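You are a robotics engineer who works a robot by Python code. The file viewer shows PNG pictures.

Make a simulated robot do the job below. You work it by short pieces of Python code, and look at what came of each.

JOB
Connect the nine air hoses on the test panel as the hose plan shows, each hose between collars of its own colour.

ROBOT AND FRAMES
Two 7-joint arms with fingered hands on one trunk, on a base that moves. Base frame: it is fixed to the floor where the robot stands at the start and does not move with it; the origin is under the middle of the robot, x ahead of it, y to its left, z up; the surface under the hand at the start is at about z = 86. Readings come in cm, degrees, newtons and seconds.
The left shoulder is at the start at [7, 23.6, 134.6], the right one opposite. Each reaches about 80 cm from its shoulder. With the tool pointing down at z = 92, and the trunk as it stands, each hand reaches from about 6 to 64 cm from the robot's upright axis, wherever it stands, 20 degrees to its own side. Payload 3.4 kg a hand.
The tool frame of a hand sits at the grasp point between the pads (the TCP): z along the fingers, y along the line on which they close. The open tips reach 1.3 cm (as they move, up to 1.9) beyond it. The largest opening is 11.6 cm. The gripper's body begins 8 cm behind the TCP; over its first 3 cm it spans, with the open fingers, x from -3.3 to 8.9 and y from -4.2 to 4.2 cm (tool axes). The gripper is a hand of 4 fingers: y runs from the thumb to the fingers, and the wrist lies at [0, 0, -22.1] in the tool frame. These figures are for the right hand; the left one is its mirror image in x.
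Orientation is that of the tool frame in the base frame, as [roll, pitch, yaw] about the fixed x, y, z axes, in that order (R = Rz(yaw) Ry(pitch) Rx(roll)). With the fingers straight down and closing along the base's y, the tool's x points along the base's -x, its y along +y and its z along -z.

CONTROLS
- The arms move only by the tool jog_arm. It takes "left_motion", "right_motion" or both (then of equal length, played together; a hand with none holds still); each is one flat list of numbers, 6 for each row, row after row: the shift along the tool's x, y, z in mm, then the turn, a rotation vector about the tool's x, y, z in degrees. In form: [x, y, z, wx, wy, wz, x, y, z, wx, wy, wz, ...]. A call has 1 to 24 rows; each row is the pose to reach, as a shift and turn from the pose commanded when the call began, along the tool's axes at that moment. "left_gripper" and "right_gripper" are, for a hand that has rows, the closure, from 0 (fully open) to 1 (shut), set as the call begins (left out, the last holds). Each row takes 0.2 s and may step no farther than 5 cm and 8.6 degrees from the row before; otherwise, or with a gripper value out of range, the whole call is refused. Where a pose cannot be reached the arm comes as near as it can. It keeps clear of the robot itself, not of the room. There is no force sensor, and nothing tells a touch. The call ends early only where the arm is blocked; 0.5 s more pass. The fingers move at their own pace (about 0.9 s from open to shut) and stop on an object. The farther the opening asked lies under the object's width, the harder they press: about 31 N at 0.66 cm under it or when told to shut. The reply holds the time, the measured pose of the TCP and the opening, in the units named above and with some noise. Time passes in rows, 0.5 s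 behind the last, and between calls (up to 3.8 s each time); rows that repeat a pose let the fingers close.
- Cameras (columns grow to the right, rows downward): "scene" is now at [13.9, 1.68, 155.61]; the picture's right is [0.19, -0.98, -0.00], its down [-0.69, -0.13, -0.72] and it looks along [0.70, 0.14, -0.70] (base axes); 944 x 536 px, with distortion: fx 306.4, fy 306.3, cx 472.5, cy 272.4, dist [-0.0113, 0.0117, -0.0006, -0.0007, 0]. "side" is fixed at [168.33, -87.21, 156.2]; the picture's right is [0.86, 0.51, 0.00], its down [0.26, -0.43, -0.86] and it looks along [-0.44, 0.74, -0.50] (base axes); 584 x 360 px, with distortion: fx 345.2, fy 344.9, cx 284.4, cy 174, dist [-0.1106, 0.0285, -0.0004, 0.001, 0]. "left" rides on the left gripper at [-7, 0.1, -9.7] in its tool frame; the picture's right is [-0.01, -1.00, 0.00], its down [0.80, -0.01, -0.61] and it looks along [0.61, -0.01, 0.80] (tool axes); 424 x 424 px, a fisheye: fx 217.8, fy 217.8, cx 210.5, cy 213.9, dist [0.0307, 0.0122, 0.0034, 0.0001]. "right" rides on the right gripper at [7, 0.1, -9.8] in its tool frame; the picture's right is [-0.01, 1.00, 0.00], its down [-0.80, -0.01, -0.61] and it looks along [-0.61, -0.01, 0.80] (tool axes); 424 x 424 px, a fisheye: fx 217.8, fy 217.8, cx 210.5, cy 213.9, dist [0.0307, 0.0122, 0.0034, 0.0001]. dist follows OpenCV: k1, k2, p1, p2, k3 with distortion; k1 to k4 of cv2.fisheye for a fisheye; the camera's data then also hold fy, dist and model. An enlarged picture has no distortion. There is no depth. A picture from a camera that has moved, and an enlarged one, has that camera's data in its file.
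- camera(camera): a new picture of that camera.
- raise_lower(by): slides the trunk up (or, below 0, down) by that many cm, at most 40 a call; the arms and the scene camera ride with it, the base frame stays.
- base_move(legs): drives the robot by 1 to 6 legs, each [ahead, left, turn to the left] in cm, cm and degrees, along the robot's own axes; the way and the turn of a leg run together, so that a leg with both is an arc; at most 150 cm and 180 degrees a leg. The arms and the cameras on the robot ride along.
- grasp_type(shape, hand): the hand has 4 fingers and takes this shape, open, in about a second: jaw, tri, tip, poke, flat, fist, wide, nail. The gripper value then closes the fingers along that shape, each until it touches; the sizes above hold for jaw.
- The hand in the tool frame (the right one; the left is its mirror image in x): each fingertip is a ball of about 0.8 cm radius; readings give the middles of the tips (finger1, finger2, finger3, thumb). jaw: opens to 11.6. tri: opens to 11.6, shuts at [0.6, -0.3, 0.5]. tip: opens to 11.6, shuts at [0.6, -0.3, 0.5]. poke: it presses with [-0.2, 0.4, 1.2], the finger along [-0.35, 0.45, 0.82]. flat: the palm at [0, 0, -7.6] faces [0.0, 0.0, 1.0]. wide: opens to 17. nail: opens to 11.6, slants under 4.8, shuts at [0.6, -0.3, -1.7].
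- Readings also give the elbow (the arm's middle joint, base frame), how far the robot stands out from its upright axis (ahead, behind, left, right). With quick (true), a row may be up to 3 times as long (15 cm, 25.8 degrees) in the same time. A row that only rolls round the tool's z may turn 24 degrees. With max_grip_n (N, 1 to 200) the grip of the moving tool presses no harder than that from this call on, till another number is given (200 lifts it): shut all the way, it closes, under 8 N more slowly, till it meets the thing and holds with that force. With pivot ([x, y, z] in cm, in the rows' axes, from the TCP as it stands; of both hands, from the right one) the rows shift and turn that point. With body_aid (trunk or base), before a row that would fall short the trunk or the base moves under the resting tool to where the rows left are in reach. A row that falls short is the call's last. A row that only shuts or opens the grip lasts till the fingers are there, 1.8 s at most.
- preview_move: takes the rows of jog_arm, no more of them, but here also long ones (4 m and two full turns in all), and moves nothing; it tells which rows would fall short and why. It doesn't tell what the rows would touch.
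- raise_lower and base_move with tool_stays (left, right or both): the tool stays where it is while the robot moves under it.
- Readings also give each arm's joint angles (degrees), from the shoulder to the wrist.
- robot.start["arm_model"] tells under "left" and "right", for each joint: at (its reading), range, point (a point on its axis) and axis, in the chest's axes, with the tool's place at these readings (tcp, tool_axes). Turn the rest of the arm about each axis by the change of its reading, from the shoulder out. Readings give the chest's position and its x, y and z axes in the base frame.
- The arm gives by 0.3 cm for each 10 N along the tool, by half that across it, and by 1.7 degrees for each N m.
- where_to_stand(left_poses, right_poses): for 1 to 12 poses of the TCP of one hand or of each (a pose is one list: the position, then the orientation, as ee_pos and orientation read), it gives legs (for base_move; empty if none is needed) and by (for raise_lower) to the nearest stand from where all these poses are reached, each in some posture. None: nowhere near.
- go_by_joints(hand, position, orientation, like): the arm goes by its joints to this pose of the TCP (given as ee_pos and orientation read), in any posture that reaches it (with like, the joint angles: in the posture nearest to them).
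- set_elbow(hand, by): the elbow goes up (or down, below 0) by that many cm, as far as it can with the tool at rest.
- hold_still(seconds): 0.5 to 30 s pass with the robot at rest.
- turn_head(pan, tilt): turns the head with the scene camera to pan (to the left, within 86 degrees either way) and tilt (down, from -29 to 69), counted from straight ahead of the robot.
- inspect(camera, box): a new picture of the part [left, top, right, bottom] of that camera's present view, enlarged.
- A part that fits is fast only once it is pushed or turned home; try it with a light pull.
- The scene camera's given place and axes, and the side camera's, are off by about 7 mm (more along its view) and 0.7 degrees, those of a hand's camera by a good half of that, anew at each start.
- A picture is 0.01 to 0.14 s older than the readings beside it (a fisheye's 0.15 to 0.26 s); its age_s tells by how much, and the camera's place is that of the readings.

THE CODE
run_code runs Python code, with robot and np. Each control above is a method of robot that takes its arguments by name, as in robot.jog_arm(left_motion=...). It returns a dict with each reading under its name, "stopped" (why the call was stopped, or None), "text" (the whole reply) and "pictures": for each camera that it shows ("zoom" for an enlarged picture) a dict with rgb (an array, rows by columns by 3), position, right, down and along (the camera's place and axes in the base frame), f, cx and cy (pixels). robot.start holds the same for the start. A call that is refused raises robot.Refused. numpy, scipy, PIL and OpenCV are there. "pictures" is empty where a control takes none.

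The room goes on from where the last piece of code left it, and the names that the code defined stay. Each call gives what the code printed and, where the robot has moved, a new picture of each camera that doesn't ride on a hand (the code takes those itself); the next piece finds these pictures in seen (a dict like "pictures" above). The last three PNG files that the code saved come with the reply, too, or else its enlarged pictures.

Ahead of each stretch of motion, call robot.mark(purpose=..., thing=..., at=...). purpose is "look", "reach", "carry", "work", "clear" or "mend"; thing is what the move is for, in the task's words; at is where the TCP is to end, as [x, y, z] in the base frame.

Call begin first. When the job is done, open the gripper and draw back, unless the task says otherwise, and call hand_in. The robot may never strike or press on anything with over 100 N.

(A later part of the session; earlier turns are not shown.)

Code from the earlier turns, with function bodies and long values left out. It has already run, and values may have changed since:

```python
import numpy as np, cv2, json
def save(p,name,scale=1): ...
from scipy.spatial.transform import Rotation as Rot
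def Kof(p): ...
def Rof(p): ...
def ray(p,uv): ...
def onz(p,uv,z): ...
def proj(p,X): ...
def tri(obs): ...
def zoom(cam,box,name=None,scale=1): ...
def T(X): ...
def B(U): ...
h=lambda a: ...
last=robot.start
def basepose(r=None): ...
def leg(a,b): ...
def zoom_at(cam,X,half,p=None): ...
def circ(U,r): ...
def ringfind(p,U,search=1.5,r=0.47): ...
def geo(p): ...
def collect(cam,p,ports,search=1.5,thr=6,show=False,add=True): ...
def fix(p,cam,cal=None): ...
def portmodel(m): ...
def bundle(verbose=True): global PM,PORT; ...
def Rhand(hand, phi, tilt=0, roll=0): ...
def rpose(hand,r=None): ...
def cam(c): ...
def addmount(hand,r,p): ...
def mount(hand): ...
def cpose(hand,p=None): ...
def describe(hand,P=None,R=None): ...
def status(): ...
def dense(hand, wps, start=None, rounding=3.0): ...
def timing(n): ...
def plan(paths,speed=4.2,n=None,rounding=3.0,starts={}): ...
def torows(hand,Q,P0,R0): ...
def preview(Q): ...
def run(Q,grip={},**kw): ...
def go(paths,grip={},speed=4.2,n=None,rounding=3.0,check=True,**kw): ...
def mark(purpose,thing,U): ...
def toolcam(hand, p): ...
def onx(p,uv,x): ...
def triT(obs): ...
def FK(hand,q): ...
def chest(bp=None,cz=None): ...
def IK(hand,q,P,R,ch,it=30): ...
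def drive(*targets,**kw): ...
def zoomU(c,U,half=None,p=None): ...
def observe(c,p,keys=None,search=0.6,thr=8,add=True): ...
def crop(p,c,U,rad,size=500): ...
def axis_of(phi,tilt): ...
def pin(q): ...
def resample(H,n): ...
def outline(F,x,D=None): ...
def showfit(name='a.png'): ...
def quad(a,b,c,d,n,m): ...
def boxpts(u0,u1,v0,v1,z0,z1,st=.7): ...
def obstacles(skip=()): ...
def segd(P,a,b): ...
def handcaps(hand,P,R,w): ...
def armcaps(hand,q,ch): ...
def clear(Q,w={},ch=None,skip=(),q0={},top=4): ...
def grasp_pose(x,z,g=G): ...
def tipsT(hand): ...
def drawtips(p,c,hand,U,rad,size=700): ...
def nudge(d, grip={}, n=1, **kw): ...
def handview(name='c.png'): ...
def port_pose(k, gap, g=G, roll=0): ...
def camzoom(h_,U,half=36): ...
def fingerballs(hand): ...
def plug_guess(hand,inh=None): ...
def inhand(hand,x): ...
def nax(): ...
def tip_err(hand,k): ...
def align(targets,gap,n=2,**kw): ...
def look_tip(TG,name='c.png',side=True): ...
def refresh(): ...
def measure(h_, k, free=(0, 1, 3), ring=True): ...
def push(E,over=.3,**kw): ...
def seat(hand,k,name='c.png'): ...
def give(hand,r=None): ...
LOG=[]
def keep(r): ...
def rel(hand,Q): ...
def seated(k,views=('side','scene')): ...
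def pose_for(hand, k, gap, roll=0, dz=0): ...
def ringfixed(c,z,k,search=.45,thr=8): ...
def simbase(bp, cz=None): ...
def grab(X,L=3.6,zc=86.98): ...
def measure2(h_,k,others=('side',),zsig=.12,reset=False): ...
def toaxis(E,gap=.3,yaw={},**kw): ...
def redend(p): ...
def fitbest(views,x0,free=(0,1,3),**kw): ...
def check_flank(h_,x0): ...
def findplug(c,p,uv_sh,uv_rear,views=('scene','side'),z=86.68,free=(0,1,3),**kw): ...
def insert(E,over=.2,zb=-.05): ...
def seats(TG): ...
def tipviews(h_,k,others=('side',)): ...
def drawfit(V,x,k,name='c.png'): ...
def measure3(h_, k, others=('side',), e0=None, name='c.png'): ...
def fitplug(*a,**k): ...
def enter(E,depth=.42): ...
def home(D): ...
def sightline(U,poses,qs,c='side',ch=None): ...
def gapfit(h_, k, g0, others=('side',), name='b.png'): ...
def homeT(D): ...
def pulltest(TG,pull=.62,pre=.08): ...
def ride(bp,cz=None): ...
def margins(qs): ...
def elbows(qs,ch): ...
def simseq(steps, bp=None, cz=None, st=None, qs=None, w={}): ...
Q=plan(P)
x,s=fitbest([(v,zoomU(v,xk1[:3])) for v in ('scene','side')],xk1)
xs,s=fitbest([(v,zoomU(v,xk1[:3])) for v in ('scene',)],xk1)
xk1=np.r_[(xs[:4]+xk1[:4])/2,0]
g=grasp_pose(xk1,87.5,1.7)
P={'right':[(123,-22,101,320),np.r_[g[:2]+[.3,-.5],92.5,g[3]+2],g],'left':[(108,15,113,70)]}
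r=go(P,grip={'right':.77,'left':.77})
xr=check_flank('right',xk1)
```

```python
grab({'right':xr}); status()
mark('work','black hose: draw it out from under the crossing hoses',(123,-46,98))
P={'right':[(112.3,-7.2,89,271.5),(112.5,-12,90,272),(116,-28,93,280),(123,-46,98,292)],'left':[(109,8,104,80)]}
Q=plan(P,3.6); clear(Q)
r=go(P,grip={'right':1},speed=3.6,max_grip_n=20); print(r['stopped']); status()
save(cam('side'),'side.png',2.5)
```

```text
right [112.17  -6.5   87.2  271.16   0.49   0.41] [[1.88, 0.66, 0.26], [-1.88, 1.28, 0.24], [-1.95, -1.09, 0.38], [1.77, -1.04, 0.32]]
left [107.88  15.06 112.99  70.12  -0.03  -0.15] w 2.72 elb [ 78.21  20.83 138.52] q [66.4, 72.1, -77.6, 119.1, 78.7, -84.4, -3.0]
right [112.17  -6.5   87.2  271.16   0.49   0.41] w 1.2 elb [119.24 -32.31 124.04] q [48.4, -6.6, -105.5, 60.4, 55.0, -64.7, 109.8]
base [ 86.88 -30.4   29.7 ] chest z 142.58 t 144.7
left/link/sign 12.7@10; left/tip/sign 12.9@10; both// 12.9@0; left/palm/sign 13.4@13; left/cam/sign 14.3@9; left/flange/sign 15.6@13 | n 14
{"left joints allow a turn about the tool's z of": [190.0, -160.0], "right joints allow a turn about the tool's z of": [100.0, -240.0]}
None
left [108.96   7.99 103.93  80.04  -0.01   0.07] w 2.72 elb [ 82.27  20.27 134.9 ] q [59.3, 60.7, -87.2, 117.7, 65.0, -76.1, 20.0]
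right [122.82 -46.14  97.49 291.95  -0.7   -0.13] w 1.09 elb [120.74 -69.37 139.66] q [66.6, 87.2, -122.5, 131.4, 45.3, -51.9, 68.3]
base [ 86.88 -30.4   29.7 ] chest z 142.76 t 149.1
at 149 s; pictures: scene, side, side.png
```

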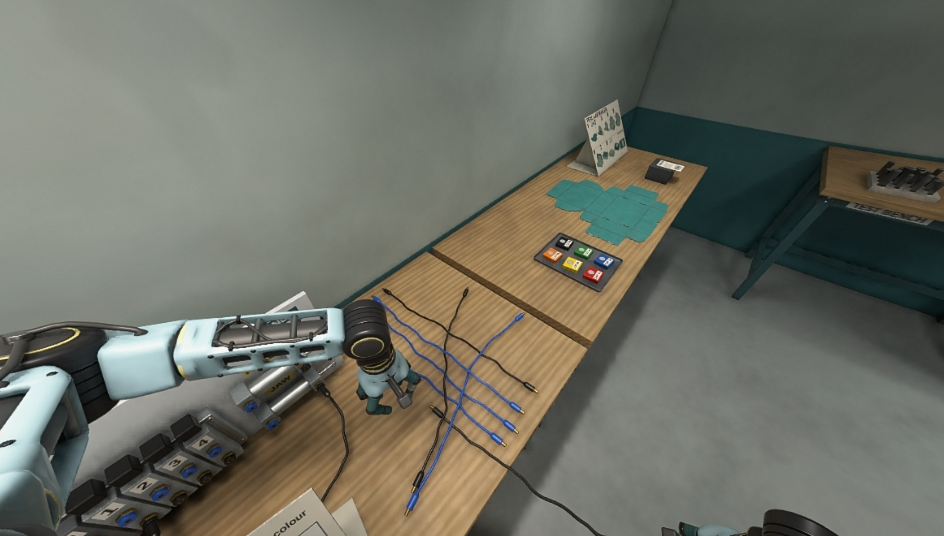

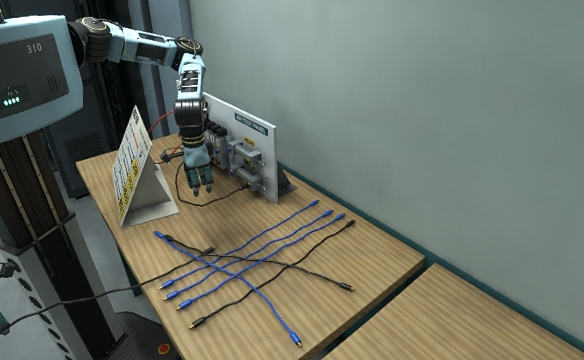

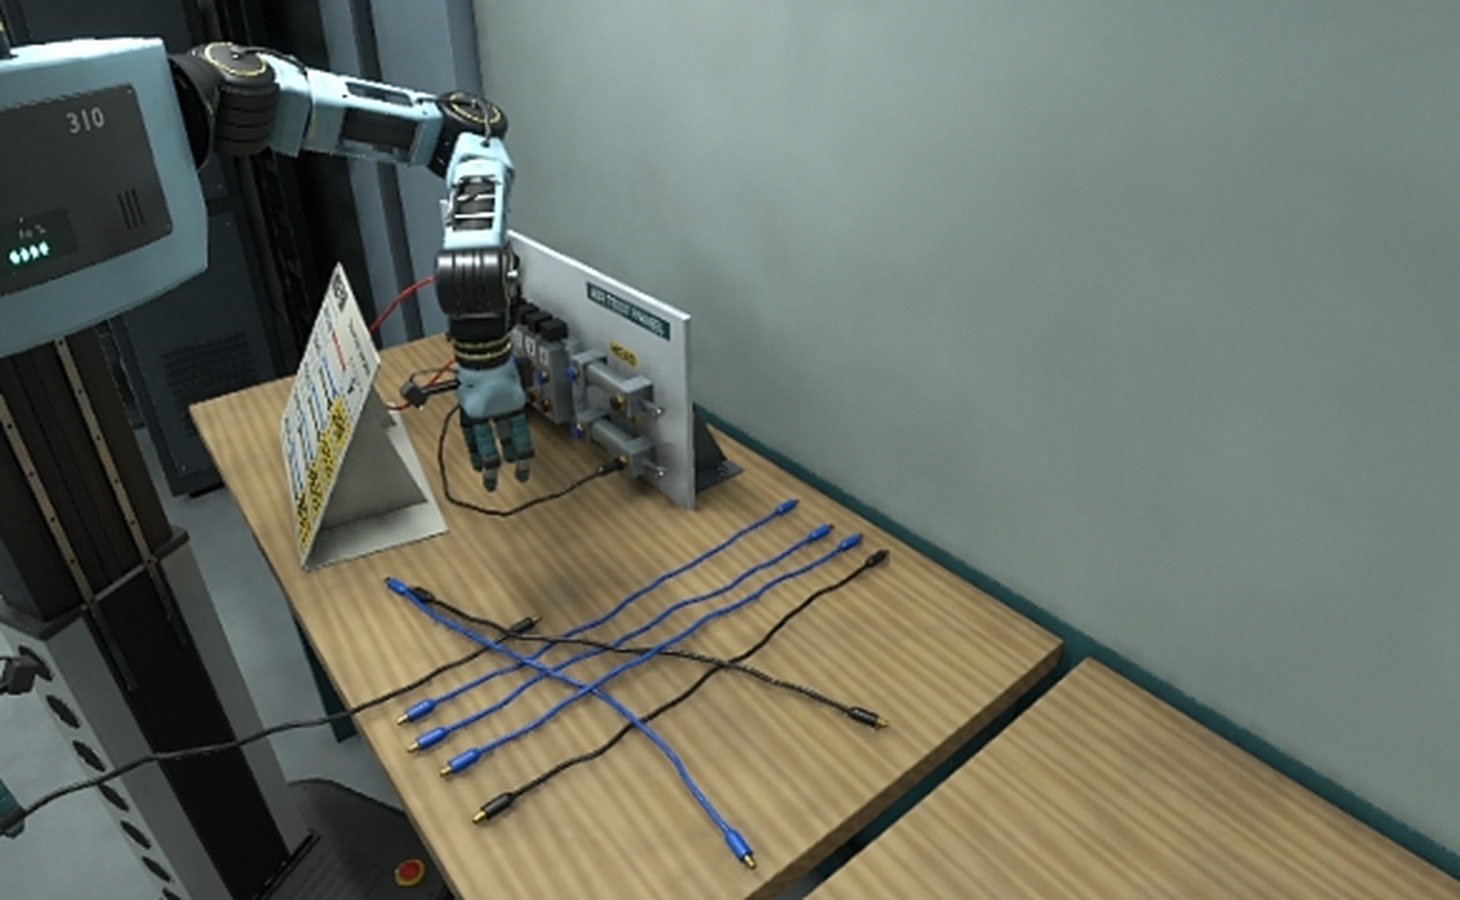

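```python
refresh()
z=zoom('side',[140,215,260,289],'a.png',1.6)
z2=zoom('scene',[380,380,560,482],'b.png',1.2)
z3=zoom('scene',[350,440,510,530],'c.png',1.2)
print(z['rgb'].shape,z2['rgb'].shape)
```

```text
(359, 584, 3) (536, 944, 3)
at 149 s; pictures: a.png, b.png, c.png
```

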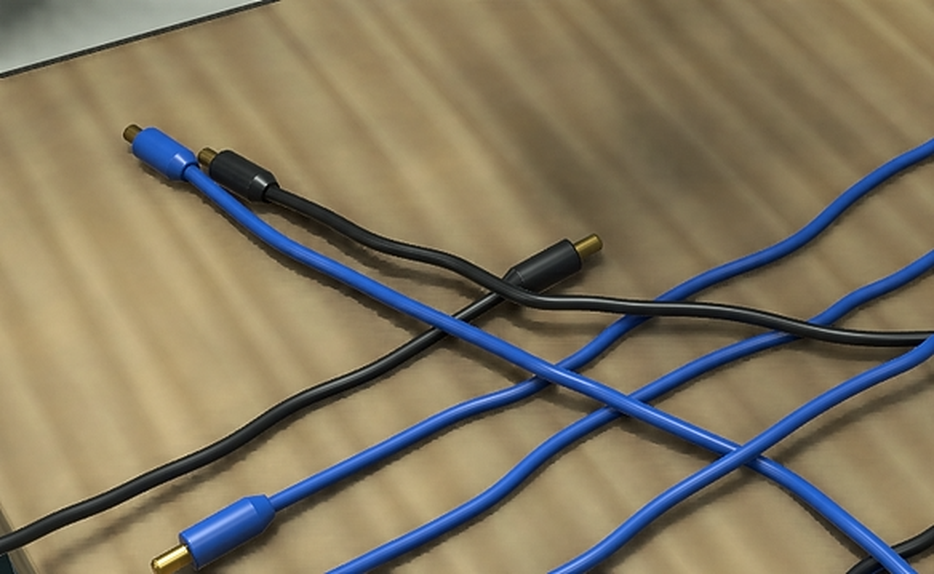

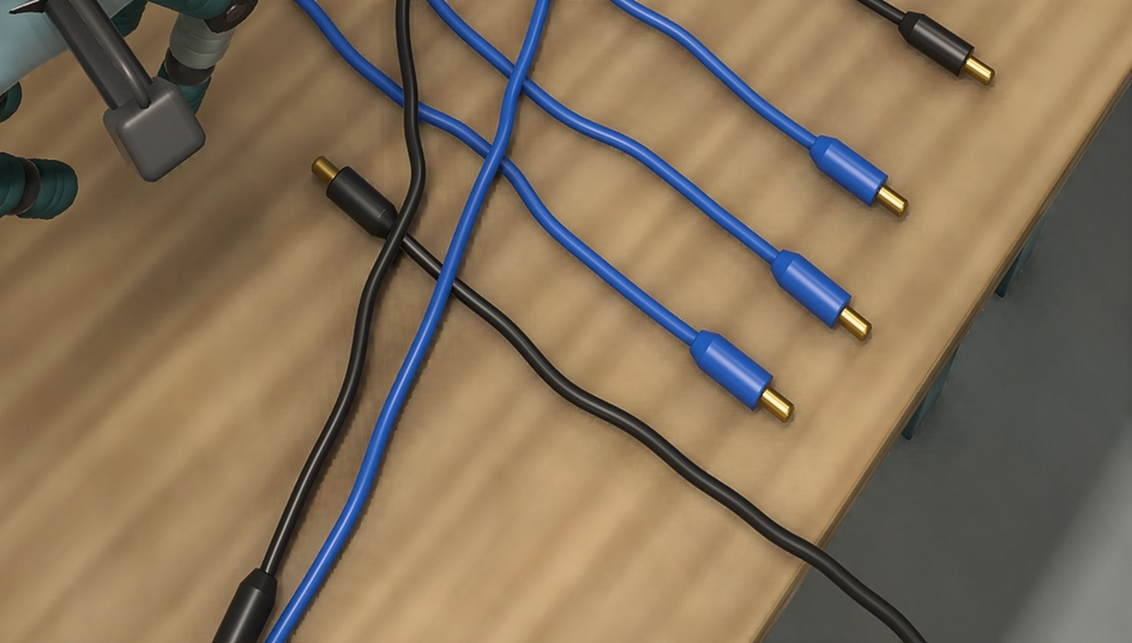

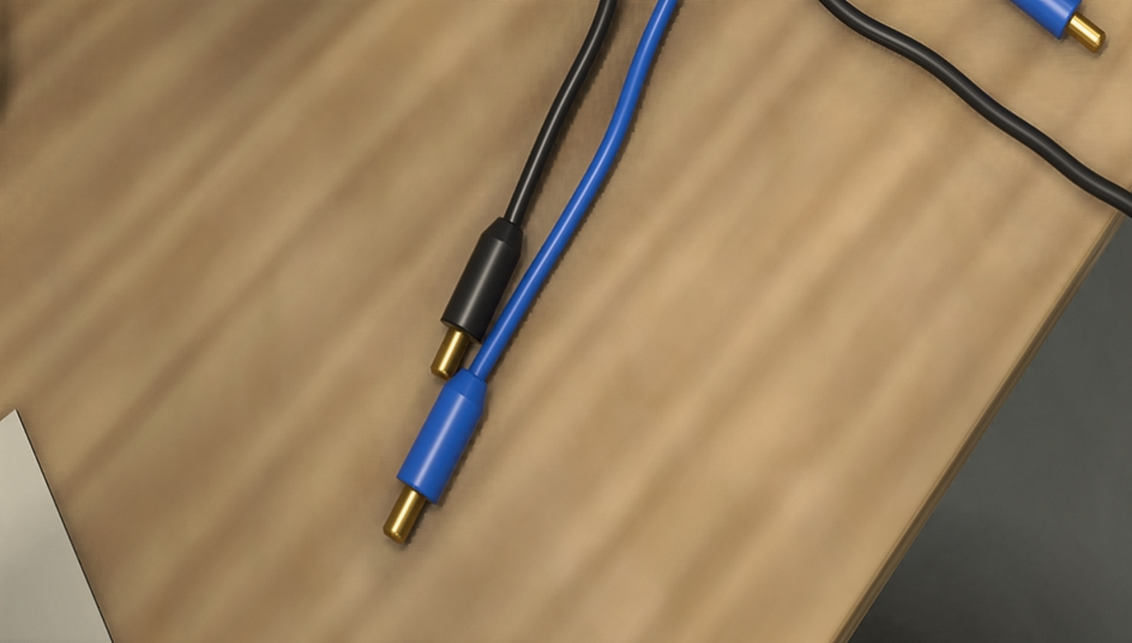

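```python
zf=fix(z2,'scene')
for nm,uv,zz in [('shoulder',(336,177),86.7),('rear',(392,228),86.7),('kx',(400,228),87.2),('bx',(446,278),87.1),('h1',(505,330),86.6),('h2',(560,383),86.7),('h3',(640,435),86.9),('h4',(720,495),87.2),('b1a',(530,198),86.3),('b1b',(600,275),86.4),('b1c',(700,345),86.6),('bxl',(415,360),86.8),('bxr',(490,175),86.9),('kxl',(360,330),86.8),('kxr',(417,150),86.9)]:
    print(nm,T(onz(zf,[np.array(uv)/1.2],zz)))
xf=findplug('scene',z2,np.array((336,177))/1.2,np.array((392,228))/1.2,free=(0,1,3)); showfit('a.png')
print(last['right_fingertips'],last['right_width'])
```

```text
shoulder [116.18   6.02  86.7 ]
rear [116.23   2.95  86.7 ]
kx [116.32   2.56  87.2 ]
bx [116.17  -0.03  87.1 ]
h1 [116.37  -2.86  86.6 ]
h2 [116.32  -5.65  86.7 ]
h3 [116.86  -9.02  86.9 ]
h4 [117.15 -12.42  87.2 ]
b1a [120.69  -0.26  86.3 ]
b1b [120.25  -4.26  86.4 ]
b1c [120.73  -8.75  86.6 ]
bxl [113.39  -1.06  86.8 ]
bxr [120.16   1.37  86.9 ]
kxl [112.79   1.23  86.8 ]
kxr [118.99   4.25  86.9 ]
[116.13   5.89  86.68  92.18   0.  ] 0.38
[[1.88, 0.66, 0.26], [-1.83, 1.15, 0.37], [-1.95, -1.09, 0.38], [1.77, -1.04, 0.32]] 1.09
at 149 s; pictures: a.png
```

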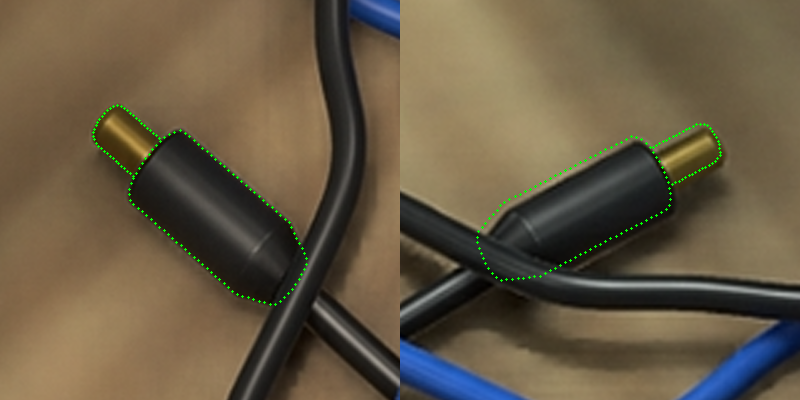

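```python
mark('mend','crossing hoses: stroke them back off the black plug',(116.1,6.6,87.55))
P={'left':[(116.25,-4.3,92,91),(116.25,-4.3,87.55,91),(116.2,0,87.55,91),(116.1,6.6,87.55,91)]}
Q=plan(P,3.0,rounding=1.0); clear(Q)
Q1=plan({'left':[(116.25,-4.3,92,91),(116.25,-4.3,87.7,91)]},4.0)
Q2=np.array([[116.25-.15*t,-4.3+10.9*t,87.55,91,0,0] for t in (0.03,.15,.3,.45,.6,.75,.9,1)])
Q={'left':np.vstack([Q1['left'],Q2])}; print(preview(Q)); clear(Q)
r=run(Q); print(r['stopped']); status()
```

```text
left/fore/sign 8.0@8; left/elbow/sign 8.5@8; left/upper/sign 10.0@8; left/link/sign 13.1@0; left/tip/sign 13.3@0; left/palm/sign 13.6@0; both// 25.9@6 | n 13
every row is in reach
left fingertips at the last pose, as now bent (base frame): [[112.9, -36.0, 87.1], [114.1, -32.4, 87.1], [110.1, -31.0, 87.1], [108.8, -34.6, 87.2]]
left/fore/sign 7.7@8; left/elbow/sign 7.9@7; left/upper/sign 9.4@7; left/link/sign 13.1@0; left/tip/sign 13.4@0; left/palm/sign 13.7@0; both// 26.1@5 | n 16
{"left joints allow a turn about the tool's z of": [200.0, -200.0]}
None
left [116.2    6.74  87.58  90.88   0.04  -0.05] w 2.73 elb [ 91.19  13.75 126.08] q [47.5, 32.7, -89.3, 75.3, 58.0, -60.6, 22.0]
right [122.88 -46.13  97.54 291.94  -0.72  -0.08] w 0.67 elb [120.74 -69.12 139.62] q [66.7, 87.5, -122.5, 131.6, 45.4, -52.0, 68.1]
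base [ 86.88 -30.4   29.7 ] chest z 142.51 t 152.9
at 153 s; pictures: scene, side
```

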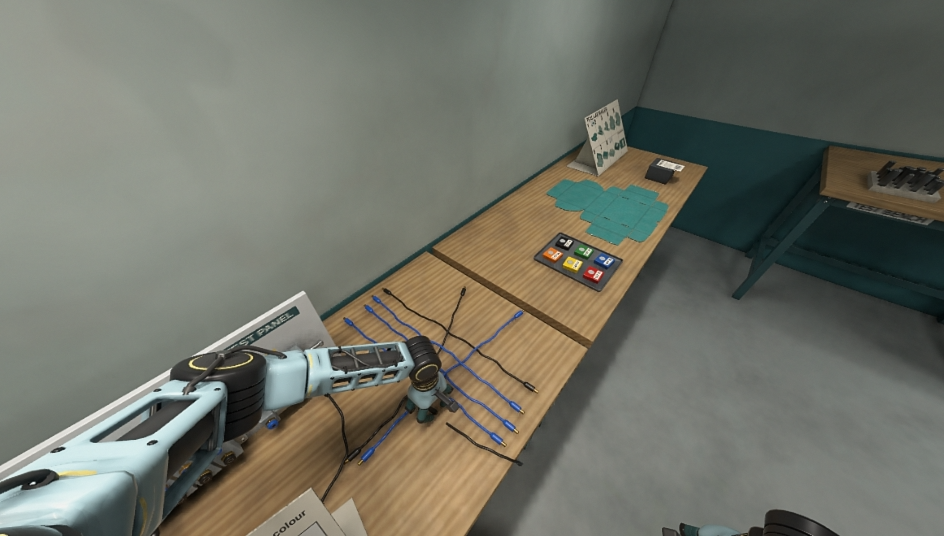

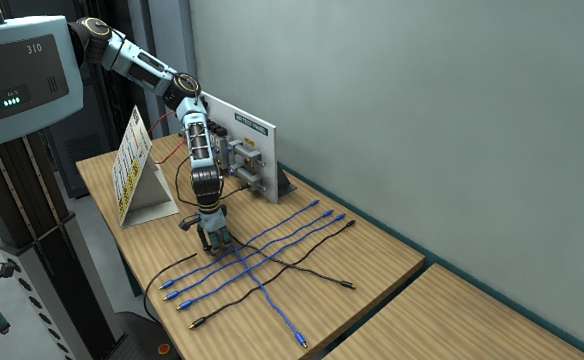

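```python
refresh(); status()
save(cam('side'),'side.png',2.5); save(cam('scene'),'scene.png',1.7); save(cam('left'),'c.png',2)
```

```text
left [116.2    6.72  87.59  90.88   0.05  -0.04] w 2.73 elb [ 91.19  13.75 126.08] q [47.5, 32.7, -89.3, 75.3, 58.0, -60.6, 22.0]
right [122.88 -46.12  97.54 291.95  -0.72  -0.08] w 0.67 elb [120.74 -69.12 139.62] q [66.7, 87.5, -122.5, 131.6, 45.4, -52.0, 68.1]
base [ 86.88 -30.4   29.7 ] chest z 142.51 t 152.9
at 155 s; pictures: side.png, scene.png, c.png
```

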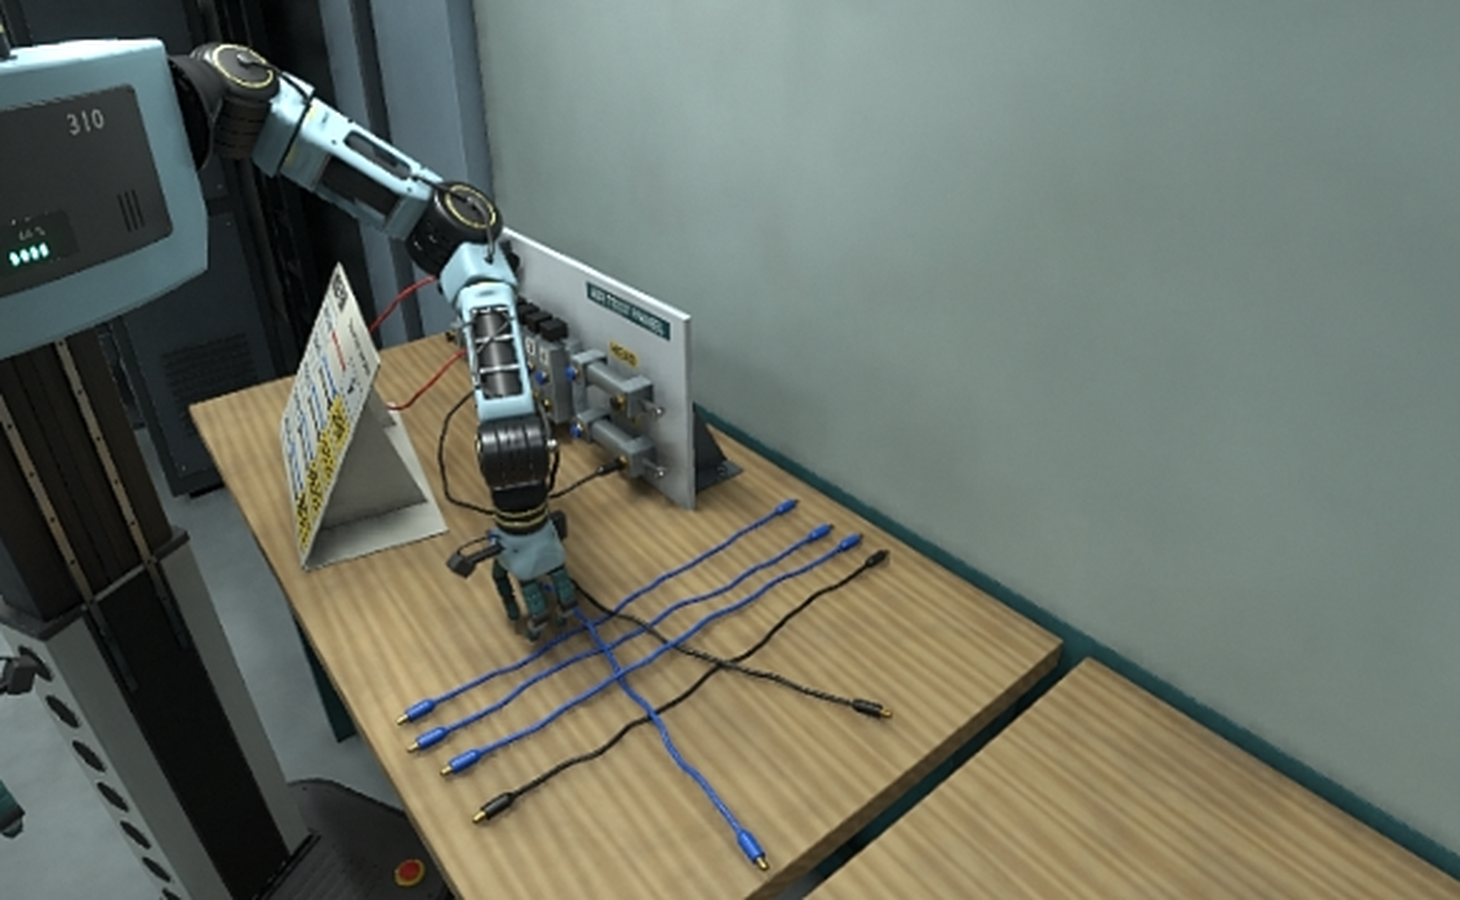

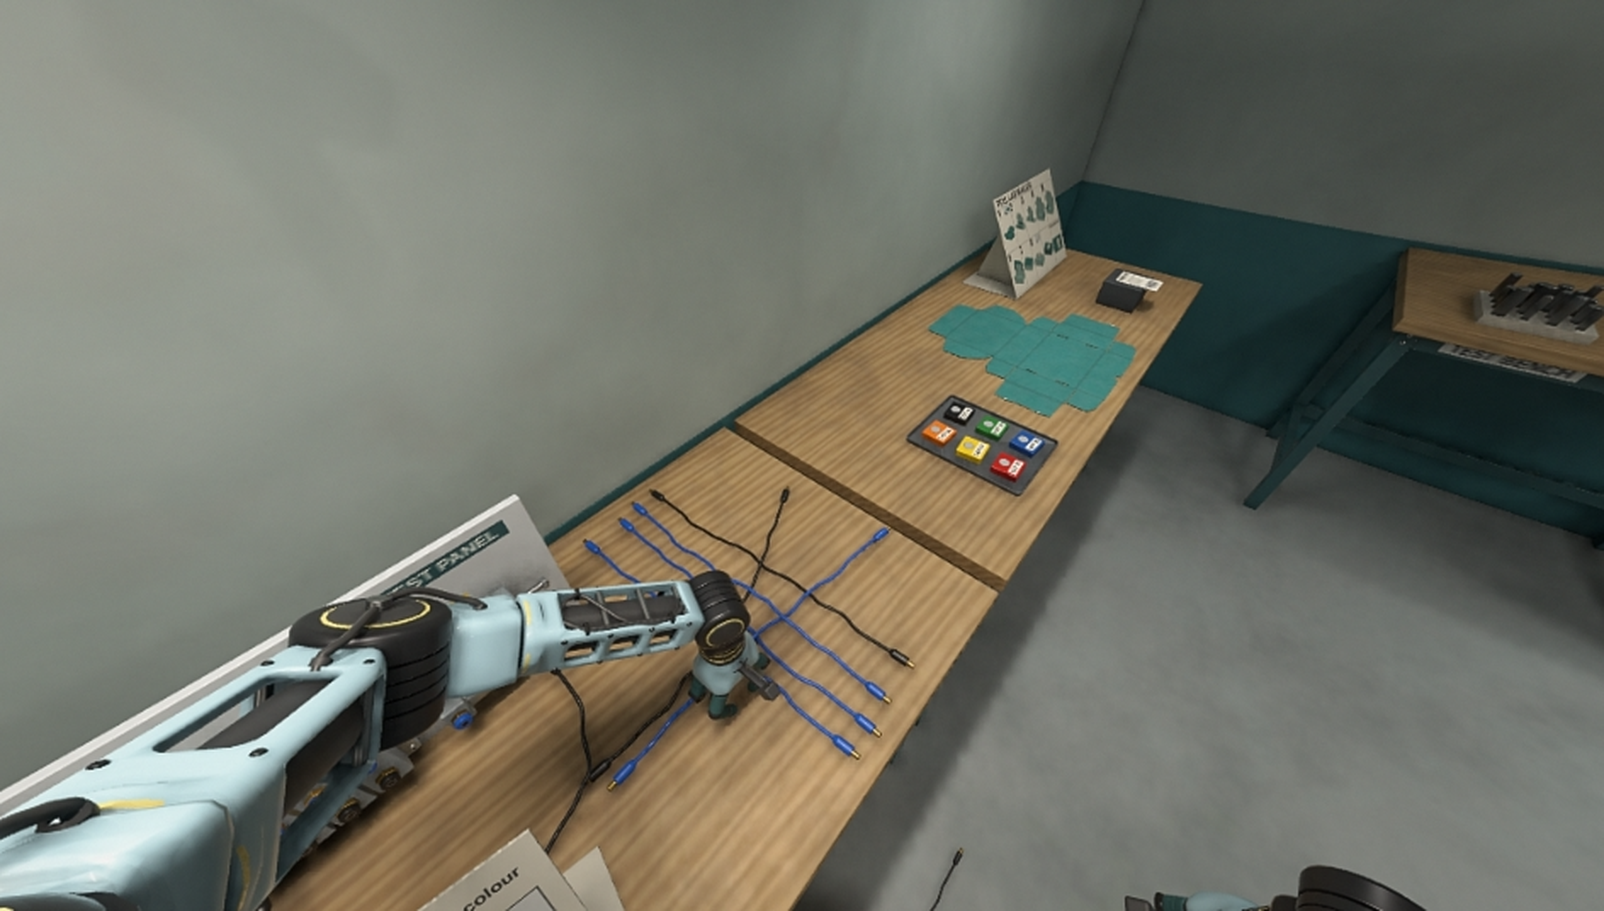

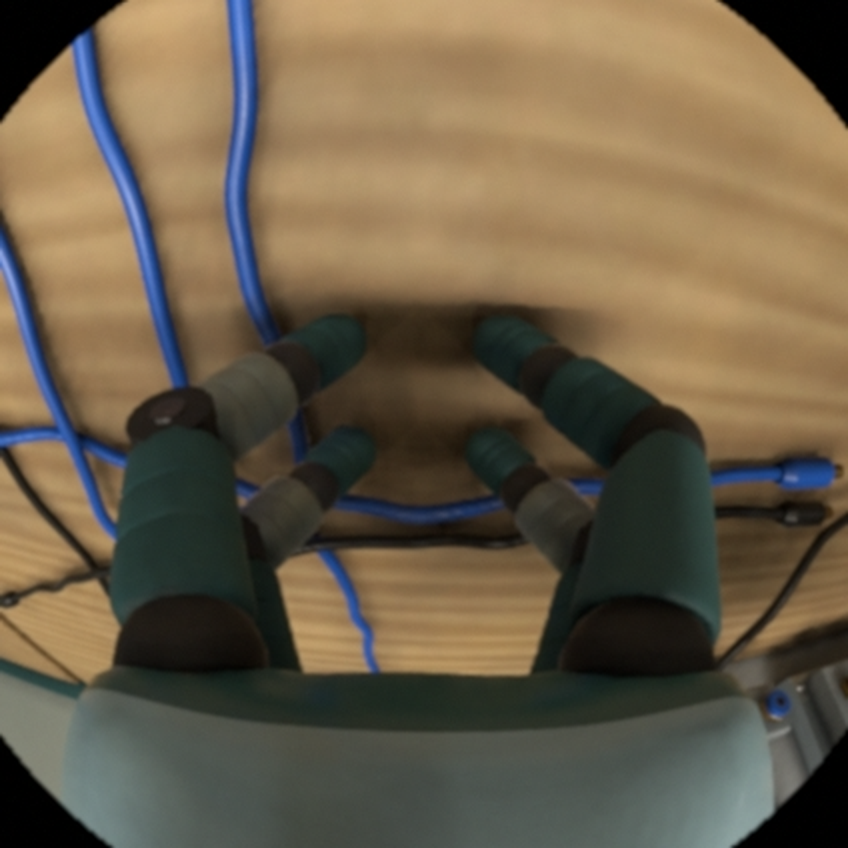

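```python
p=cam('right'); save(p,'c.png',2.5)
s=cam('scene'); print('plug on floor',T(onz(fix(s,'scene'),[(958/1.7,855/1.7),(934/1.7,908/1.7)],0.7)))
def toPose(h_,x):
    x=np.r_[x,np.zeros(6-len(x))]; R=Rhand(h_,*x[3:]); Rb=np.array([B(R[:,i])-B([0,0,0]) for i in range(3)]).T
    return [float(v) for v in np.r_[B(x[:3]),Rot.from_matrix(Rb).as_euler('xyz',degrees=True)]]
print(toPose('right',describe('right')), last['right_ee_pos'], last['right_orientation'])
for z in (1.4,10,20,30,40):
    print(z,robot.where_to_stand(right_poses=[toPose('right',(130,-40,z,0))])['text'])
print(last['text'])
```

```text
plug on floor [[143.35 -34.92   0.7 ]
 [130.45 -35.52   0.7 ]]
[99.69775870303143, -85.36849829272565, 97.54277548334244, -179.91731367982118, -0.7164471525197496, 91.94999721481143] [99.66, -85.4, 97.53] [-179.9, -0.7, 92.0]
1.4 legs: []
by: -80.0
10 legs: []
by: -80.0
20 legs: []
by: -70.0
30 legs: []
by: -60.0
40 legs: []
by: -50.0
time_s: 152.9
left_ee_pos: [111.49, -33.53, 87.59]
left_orientation: [180.0, -0.1, 70.8]
left_width: 2.73
left_shape: jaw
left_fingertips: [[-1.85, 2.26, 0.52], [1.88, 2.24, 0.38], [1.87, -2.2, 0.51], [-1.88, -2.18, 0.35]]
left_joint angles: [47.5, 32.7, -89.3, 75.3, 58.0, -60.6, 22.0]
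left_elbow: [90.39, -18.27, 126.08]
right_ee_pos: [99.66, -85.4, 97.53]
right_orientation: [-179.9, -0.7, 92.0]
right_width: 0.67
right_shape: jaw
right_fingertips: [[1.82, 0.45, 0.26], [-1.81, 0.59, 0.17], [-1.92, -0.63, 0.15], [1.83, -0.72, 0.25]]
right_joint angles: [66.7, 87.5, -122.5, 131.6, 45.4, -52.0, 68.1]
right_elbow: [89.82, -106.25, 139.62]
left joints allow a turn about the tool's z of: [200.0, -200.0]
trunk travel left (down, up): [-93.3, 0.7]
robot x, y, heading: [71.24, -58.28, 9.7]
stands out: [50.0, 26.3, 42.4, 57.5]
chest position: [71.91, -58.18, 142.51]
chest axes: [[0.9855, 0.1699, -0.0018], [-0.1699, 0.9855, 0.0006], [0.0019, -0.0003, 1.0]]
head pan, tilt: [11.1, 44.2]
at 155 s; pictures: scene, side, c.png
```

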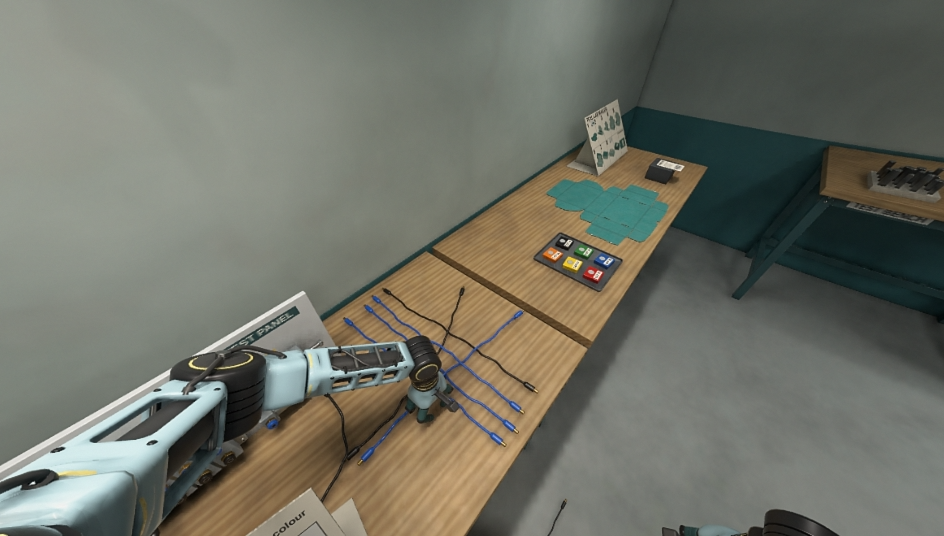

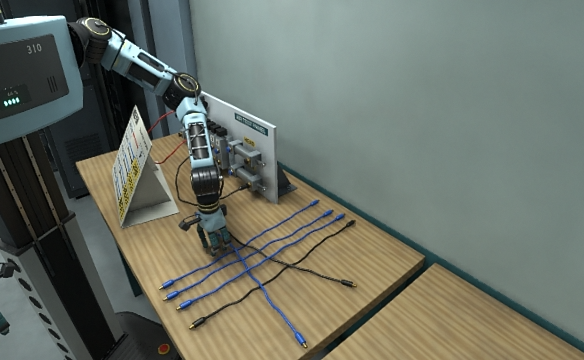

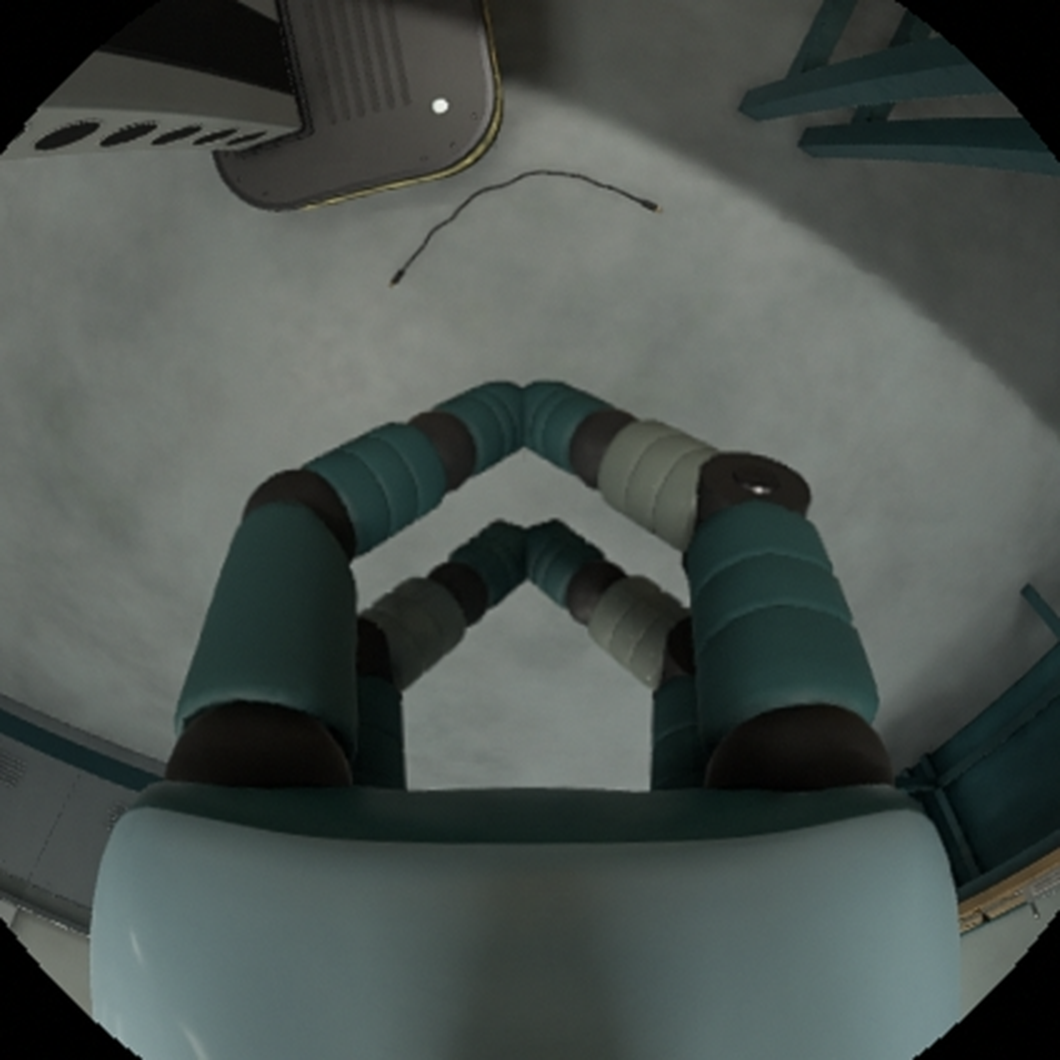

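```python
pf=fix(p,'right')
print(T(onz(pf,np.array([(391,285),(403,270),(430,235),(475,195),(540,172),(600,183),(643,203),(661,210)])/2.5,0.7)))
print('base corners',T(onz(pf,np.array([(490,150),(500,90),(290,208),(220,170)])/2.5,20)), 'legs',T(onz(pf,np.array([(745,105),(802,140)])/2.5,0)))
print(type(LOG),len(LOG),type(LOG[0]))
for r in LOG:
    try: print(r['time_s'],'L',r['left_width'],r['left_fingertips'],'R',r['right_width'],r['right_fingertips'])
    except Exception as e: print(e); break
```

```text
2.08, 0.52]]
55.2 L 0.69 [[-1.84, 0.68, 0.34], [1.92, 1.04, 0.41], [1.86, -1.27, 0.55], [-1.89, -0.81, 0.34]] R 2.5 [[1.91, 2.01, 0.47], [-1.88, 2.01, 0.55], [-1.9, -2.11, 0.44], [1.95, -2.08, 0.52]]
55.8 L 0.69 [[-1.84, 0.68, 0.34], [1.92, 1.04, 0.41], [1.86, -1.27, 0.55], [-1.89, -0.81, 0.34]] R 2.5 [[1.91, 2.01, 0.47], [-1.88, 2.01, 0.55], [-1.9, -2.11, 0.44], [1.95, -2.08, 0.52]]
56.6 L 2.36 [[-1.94, 1.95, 0.35], [1.92, 1.94, 0.43], [1.97, -2.06, 0.46], [-1.85, -1.97, 0.45]] R 2.5 [[1.91, 2.01, 0.47], [-1.88, 2.01, 0.55], [-1.9, -2.11, 0.44], [1.95, -2.08, 0.52]]
60.9 L 11.59 [[-1.92, 6.65, 0.54], [1.84, 6.61, 0.53], [1.91, -6.54, 0.44], [-1.77, -6.64, 0.51]] R 2.5 [[1.91, 2.01, 0.47], [-1.88, 2.01, 0.55], [-1.9, -2.11, 0.44], [1.95, -2.08, 0.52]]
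63.6 L 2.29 [[-1.88, 1.81, 0.51], [1.94, 1.85, 0.4], [1.84, -1.89, 0.46], [-1.88, -1.91, 0.35]] R 2.5 [[1.91, 2.01, 0.47], [-1.88, 2.01, 0.55], [-1.9, -2.11, 0.44], [1.95, -2.08, 0.52]]
64.8 L 1.13 [[-1.88, 0.79, 0.39], [1.92, 1.17, 0.34], [1.88, -1.17, 0.27], [-1.89, -0.87, 0.24]] R 2.5 [[1.91, 2.01, 0.47], [-1.88, 2.01, 0.55], [-1.9, -2.11, 0.44], [1.95, -2.08, 0.52]]
67.7 L 1.05 [[-1.88, 0.79, 0.39], [1.93, 1.22, 0.4], [1.88, -1.17, 0.27], [-1.89, -0.87, 0.24]] R 2.5 [[1.91, 2.01, 0.47], [-1.88, 2.01, 0.55], [-1.9, -2.11, 0.44], [1.95, -2.08, 0.52]]
70.6 L 1.05 [[-1.88, 0.79, 0.39], [1.93, 1.22, 0.4], [1.88, -1.17, 0.27], [-1.89, -0.87, 0.24]] R 2.5 [[1.91, 2.01, 0.47], [-1.88, 2.01, 0.55], [-1.9, -2.11, 0.44], [1.95, -2.08, 0.52]]
72.8 L 1.05 [[-1.88, 0.79, 0.39], [1.93, 1.22, 0.4], [1.88, -1.17, 0.27], [-1.89, -0.87, 0.24]] R 2.5 [[1.91, 2.01, 0.47], [-1.88, 2.01, 0.55], [-1.9, -2.11, 0.44], [1.95, -2.08, 0.52]]
76.2 L 1.05 [[-1.88, 0.79, 0.39], [1.93, 1.22, 0.4], [1.88, -1.17, 0.27], [-1.89, -0.87, 0.24]] R 2.5 [[1.91, 2.01, 0.47], [-1.88, 2.01, 0.55], [-1.9, -2.11, 0.44], [1.95, -2.08, 0.52]]
77.5 L 1.05 [[-1.88, 0.79, 0.39], [1.93, 1.22, 0.4], [1.88, -1.17, 0.27], [-1.89, -0.87, 0.24]] R 0.99 [[1.92, 0.77, 0.32], [-1.9, 1.21, 0.36], [-1.87, -1.15, 0.29], [1.9, -0.91, 0.26]]
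81.6 L 0.82 [[-1.88, 0.79, 0.39], [1.93, 1.22, 0.4], [1.9, -1.33, 0.36], [-1.88, -1.04, 0.4]] R 0.58 [[1.95, 0.9, 0.4], [-1.93, 1.23, 0.5], [-1.88, -1.38, 0.55], [1.9, -0.92, 0.35]]
82.8 L 0.72 [[-1.89, 0.77, 0.34], [1.91, 1.25, 0.51], [1.89, -1.25, 0.48], [-1.88, -1.04, 0.4]] R 0.86 [[1.9, 1.2, 0.35], [-1.94, 1.15, 0.49], [-1.88, -1.23, 0.44], [1.76, -1.16, 0.42]]
90.4 L 0.68 [[-1.87, 1.12, 0.49], [1.88, 1.1, 0.49], [1.83, -1.09, 0.52], [-1.83, -1.17, 0.52]] R 2.78 [[1.86, 2.12, 0.42], [-1.79, 2.13, 0.51], [-1.85, -2.14, 0.53], [1.93, -2.05, 0.43]]
91.4 L 0.68 [[-1.87, 1.12, 0.49], [1.88, 1.1, 0.49], [1.83, -1.09, 0.52], [-1.83, -1.17, 0.52]] R 1.17 [[1.83, 0.93, 0.3], [-1.9, 1.34, 0.37], [-1.86, -1.08, 0.37], [1.85, -1.01, 0.31]]
95.8 L 0.68 [[-1.87, 1.12, 0.49], [1.88, 1.1, 0.49], [1.83, -1.09, 0.52], [-1.83, -1.17, 0.52]] R 1.07 [[1.86, 0.74, 0.31], [-1.89, 1.13, 0.34], [-1.86, -1.11, 0.47], [1.85, -1.01, 0.31]]
98.6 L 2.66 [[-1.86, 2.13, 0.52], [1.88, 2.1, 0.51], [1.89, -2.01, 0.49], [-1.71, -2.25, 0.55]] R 1.07 [[1.86, 0.74, 0.31], [-1.89, 1.13, 0.34], [-1.86, -1.11, 0.47], [1.85, -1.01, 0.31]]
100.1 L 1.13 [[-1.94, 0.74, 0.23], [1.94, 1.14, 0.4], [1.85, -1.29, 0.43], [-1.8, -0.94, 0.3]] R 1.07 [[1.86, 0.74, 0.31], [-1.89, 1.13, 0.34], [-1.86, -1.11, 0.47], [1.85, -1.01, 0.31]]
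104.5 L 1.1 [[-1.9, 0.69, 0.17], [1.94, 1.14, 0.4], [1.93, -1.17, 0.42], [-1.95, -0.92, 0.35]] R 1.07 [[1.86, 0.74, 0.31], [-1.89, 1.13, 0.34], [-1.86, -1.11, 0.47], [1.85, -1.01, 0.31]]
107.9 L 1.1 [[-1.9, 0.69, 0.17], [1.94, 1.14, 0.4], [1.93, -1.17, 0.42], [-1.95, -0.92, 0.35]] R 1.06 [[1.86, 0.74, 0.31], [-1.89, 1.13, 0.34], [-1.86, -1.11, 0.47], [1.85, -1.01, 0.31]]
109.0 L 1.1 [[-1.9, 0.69, 0.17], [1.94, 1.14, 0.4], [1.93, -1.17, 0.42], [-1.95, -0.92, 0.35]] R 0.97 [[1.86, 0.74, 0.31], [-1.89, 1.13, 0.34], [-1.86, -1.11, 0.47], [1.9, -1.15, 0.37]]
110.1 L 1.1 [[-1.9, 0.69, 0.17], [1.94, 1.14, 0.4], [1.93, -1.17, 0.42], [-1.95, -0.92, 0.35]] R 0.88 [[1.92, 0.9, 0.28], [-1.89, 1.13, 0.34], [-1.89, -0.96, 0.42], [1.86, -0.98, 0.45]]
111.3 L 1.1 [[-1.9, 0.69, 0.17], [1.94, 1.14, 0.4], [1.93, -1.17, 0.42], [-1.95, -0.92, 0.35]] R 0.73 [[1.94, 0.89, 0.36], [-1.92, 1.29, 0.46], [-1.93, -1.11, 0.47], [1.86, -0.98, 0.45]]
112.7 L 1.1 [[-1.9, 0.69, 0.17], [1.94, 1.14, 0.4], [1.93, -1.17, 0.42], [-1.95, -0.92, 0.35]] R 0.81 [[1.94, 0.89, 0.36], [-1.93, 1.13, 0.41], [-1.93, -1.11, 0.47], [1.86, -0.98, 0.45]]
114.1 L 1.1 [[-1.9, 0.69, 0.17], [1.94, 1.14, 0.4], [1.93, -1.17, 0.42], [-1.95, -0.92, 0.35]] R 0.64 [[1.88, 0.56, 0.29], [-1.93, 1.13, 0.41], [-1.92, -0.97, 0.36], [1.79, -0.69, 0.27]]
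117.9 L 1.1 [[-1.9, 0.69, 0.17], [1.94, 1.14, 0.4], [1.93, -1.17, 0.42], [-1.95, -0.92, 0.35]] R 1.66 [[1.91, 1.63, 0.47], [-1.89, 1.68, 0.48], [-1.89, -1.82, 0.5], [1.77, -1.71, 0.53]]
119.0 L 1.1 [[-1.9, 0.69, 0.17], [1.94, 1.14, 0.4], [1.93, -1.17, 0.42], [-1.95, -0.92, 0.35]] R 1.79 [[1.89, 1.67, 0.5], [-1.89, 1.68, 0.48], [-1.89, -1.82, 0.5], [1.77, -1.71, 0.53]]
120.4 L 1.1 [[-1.9, 0.69, 0.17], [1.94, 1.14, 0.4], [1.93, -1.17, 0.42], [-1.95, -0.92, 0.35]] R 0.0 [[1.92, 0.6, 0.63], [-1.95, 1.26, 0.48], [-1.93, -1.0, 0.39], [1.96, -0.69, 0.54]]
121.6 L 1.1 [[-1.9, 0.69, 0.17], [1.94, 1.14, 0.4], [1.93, -1.17, 0.42], [-1.95, -0.92, 0.35]] R 0.0 [[1.85, 0.58, 0.49], [-1.9, 1.26, 0.42], [-1.93, -1.0, 0.39], [1.91, -0.5, 0.51]]
122.7 L 1.1 [[-1.9, 0.69, 0.17], [1.94, 1.14, 0.4], [1.93, -1.17, 0.42], [-1.95, -0.92, 0.35]] R 0.0 [[1.85, 0.58, 0.49], [-1.9, 1.26, 0.42], [-1.93, -1.0, 0.39], [1.91, -0.5, 0.51]]
123.7 L 1.1 [[-1.9, 0.69, 0.17], [1.94, 1.14, 0.4], [1.93, -1.17, 0.42], [-1.95, -0.92, 0.35]] R 0.0 [[1.85, 0.58, 0.49], [-1.9, 1.26, 0.42], [-1.93, -1.0, 0.39], [1.91, -0.5, 0.51]]
124.4 L 1.1 [[-1.9, 0.69, 0.17], [1.94, 1.14, 0.4], [1.93, -1.17, 0.42], [-1.95, -0.92, 0.35]] R 2.01 [[1.81, 1.7, 0.43], [-1.94, 1.78, 0.36], [-1.9, -1.67, 0.42], [1.8, -1.8, 0.41]]
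128.5 L 1.1 [[-1.9, 0.69, 0.17], [1.94, 1.14, 0.4], [1.93, -1.17, 0.42], [-1.95, -0.92, 0.35]] R 2.12 [[1.9, 1.85, 0.44], [-1.92, 1.9, 0.53], [-1.9, -1.92, 0.52], [1.8, -1.8, 0.41]]
129.5 L 1.1 [[-1.9, 0.69, 0.17], [1.94, 1.14, 0.4], [1.93, -1.17, 0.42], [-1.95, -0.92, 0.35]] R 2.12 [[1.9, 1.85, 0.44], [-1.92, 1.9, 0.53], [-1.9, -1.92, 0.52], [1.8, -1.8, 0.41]]
130.9 L 1.1 [[-1.9, 0.69, 0.17], [1.94, 1.14, 0.4], [1.93, -1.17, 0.42], [-1.95, -0.92, 0.35]] R 2.12 [[1.9, 1.85, 0.44], [-1.92, 1.9, 0.53], [-1.9, -1.92, 0.52], [1.8, -1.8, 0.41]]
132.0 L 1.1 [[-1.9, 0.69, 0.17], [1.94, 1.14, 0.4], [1.93, -1.17, 0.42], [-1.95, -0.92, 0.35]] R 2.12 [[1.9, 1.85, 0.44], [-1.92, 1.9, 0.53], [-1.9, -1.92, 0.52], [1.8, -1.8, 0.41]]
132.8 L 2.66 [[-1.91, 2.1, 0.54], [1.88, 2.02, 0.57], [1.96, -2.19, 0.53], [-1.95, -2.21, 0.5]] R 2.12 [[1.9, 1.85, 0.44], [-1.92, 1.9, 0.53], [-1.9, -1.92, 0.52], [1.8, -1.8, 0.41]]
134.8 L 2.72 [[-1.85, 2.26, 0.52], [1.88, 2.02, 0.57], [1.96, -2.19, 0.53], [-1.88, -2.18, 0.35]] R 2.12 [[1.9, 1.85, 0.44], [-1.92, 1.9, 0.53], [-1.9, -1.92, 0.52], [1.8, -1.8, 0.41]]
138.7 L 2.72 [[-1.85, 2.26, 0.52], [1.88, 2.02, 0.57], [1.96, -2.19, 0.53], [-1.88, -2.18, 0.35]] R 2.12 [[1.9, 1.85, 0.44], [-1.92, 1.9, 0.53], [-1.9, -1.92, 0.52], [1.8, -1.8, 0.41]]
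143.6 L 2.72 [[-1.85, 2.26, 0.52], [1.88, 2.02, 0.57], [1.96, -2.19, 0.53], [-1.88, -2.18, 0.35]] R 2.7 [[1.94, 2.13, 0.46], [-1.94, 2.14, 0.5], [-1.94, -2.06, 0.53], [1.75, -2.14, 0.5]]
144.7 L 2.72 [[-1.85, 2.26, 0.52], [1.88, 2.02, 0.57], [1.96, -2.19, 0.53], [-1.88, -2.18, 0.35]] R 1.2 [[1.88, 0.66, 0.26], [-1.88, 1.28, 0.24], [-1.95, -1.09, 0.38], [1.77, -1.04, 0.32]]
149.1 L 2.72 [[-1.85, 2.26, 0.52], [1.88, 2.02, 0.57], [1.96, -2.19, 0.53], [-1.88, -2.18, 0.35]] R 1.09 [[1.88, 0.66, 0.26], [-1.83, 1.15, 0.37], [-1.95, -1.09, 0.38], [1.77, -1.04, 0.32]]
152.9 L 2.73 [[-1.85, 2.26, 0.52], [1.88, 2.24, 0.38], [1.87, -2.2, 0.51], [-1.88, -2.18, 0.35]] R 0.67 [[1.82, 0.45, 0.26], [-1.81, 0.59, 0.17], [-1.92, -0.63, 0.15], [1.83, -0.72, 0.25]]
at 155 s; pictures: none, as the robot has not moved
```

```python
print(T(onz(pf,np.array([(391,285),(403,270),(430,235),(475,195),(540,172),(600,183),(643,203),(661,210)])/2.5,0.7)))
print('base corners',T(onz(pf,np.array([(490,150),(500,90),(290,208),(220,170)])/2.5,20)), 'legs',T(onz(pf,np.array([(745,105),(802,140)])/2.5,0)))
print('other bench foot',T(onz(pf,np.array([(1028,590),(930,760)])/2.5,0)), T(onz(fix(s,'scene'),[(735,297),(745,255)],0)))
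print('left-behind cabinet',T(onz(pf,np.array([(0,715),(150,790)])/2.5,0)))
zz=zoom('right',[140,50,280,130],'a.png',2); print(zz['rgb'].shape)
```

```text
[[102.61 -67.71   0.7 ]
 [104.03 -64.1    0.7 ]
 [106.92 -55.95   0.7 ]
 [112.36 -46.04   0.7 ]
 [121.83 -37.85   0.7 ]
 [132.62 -35.49   0.7 ]
 [141.39 -35.59   0.7 ]
 [145.04 -35.31   0.7 ]]
base corners [[113.53 -37.75  20.  ]
 [111.67 -28.75  20.  ]
 [ 86.25 -55.16  20.  ]
 [ 72.58 -51.76  20.  ]] legs [[150.82  -9.48   0.  ]
 [163.87  -9.42   0.  ]]
other bench foot [[ 330.37  -70.75    0.  ]
 [ 396.24 -173.47    0.  ]] [[328.07 -69.58   0.  ]
 [385.56 -67.38   0.  ]]
left-behind cabinet [[ -81.22 -342.97    0.  ]
 [  17.46 -360.38    0.  ]]
(424, 424, 3)
at 155 s; pictures: a.png
```

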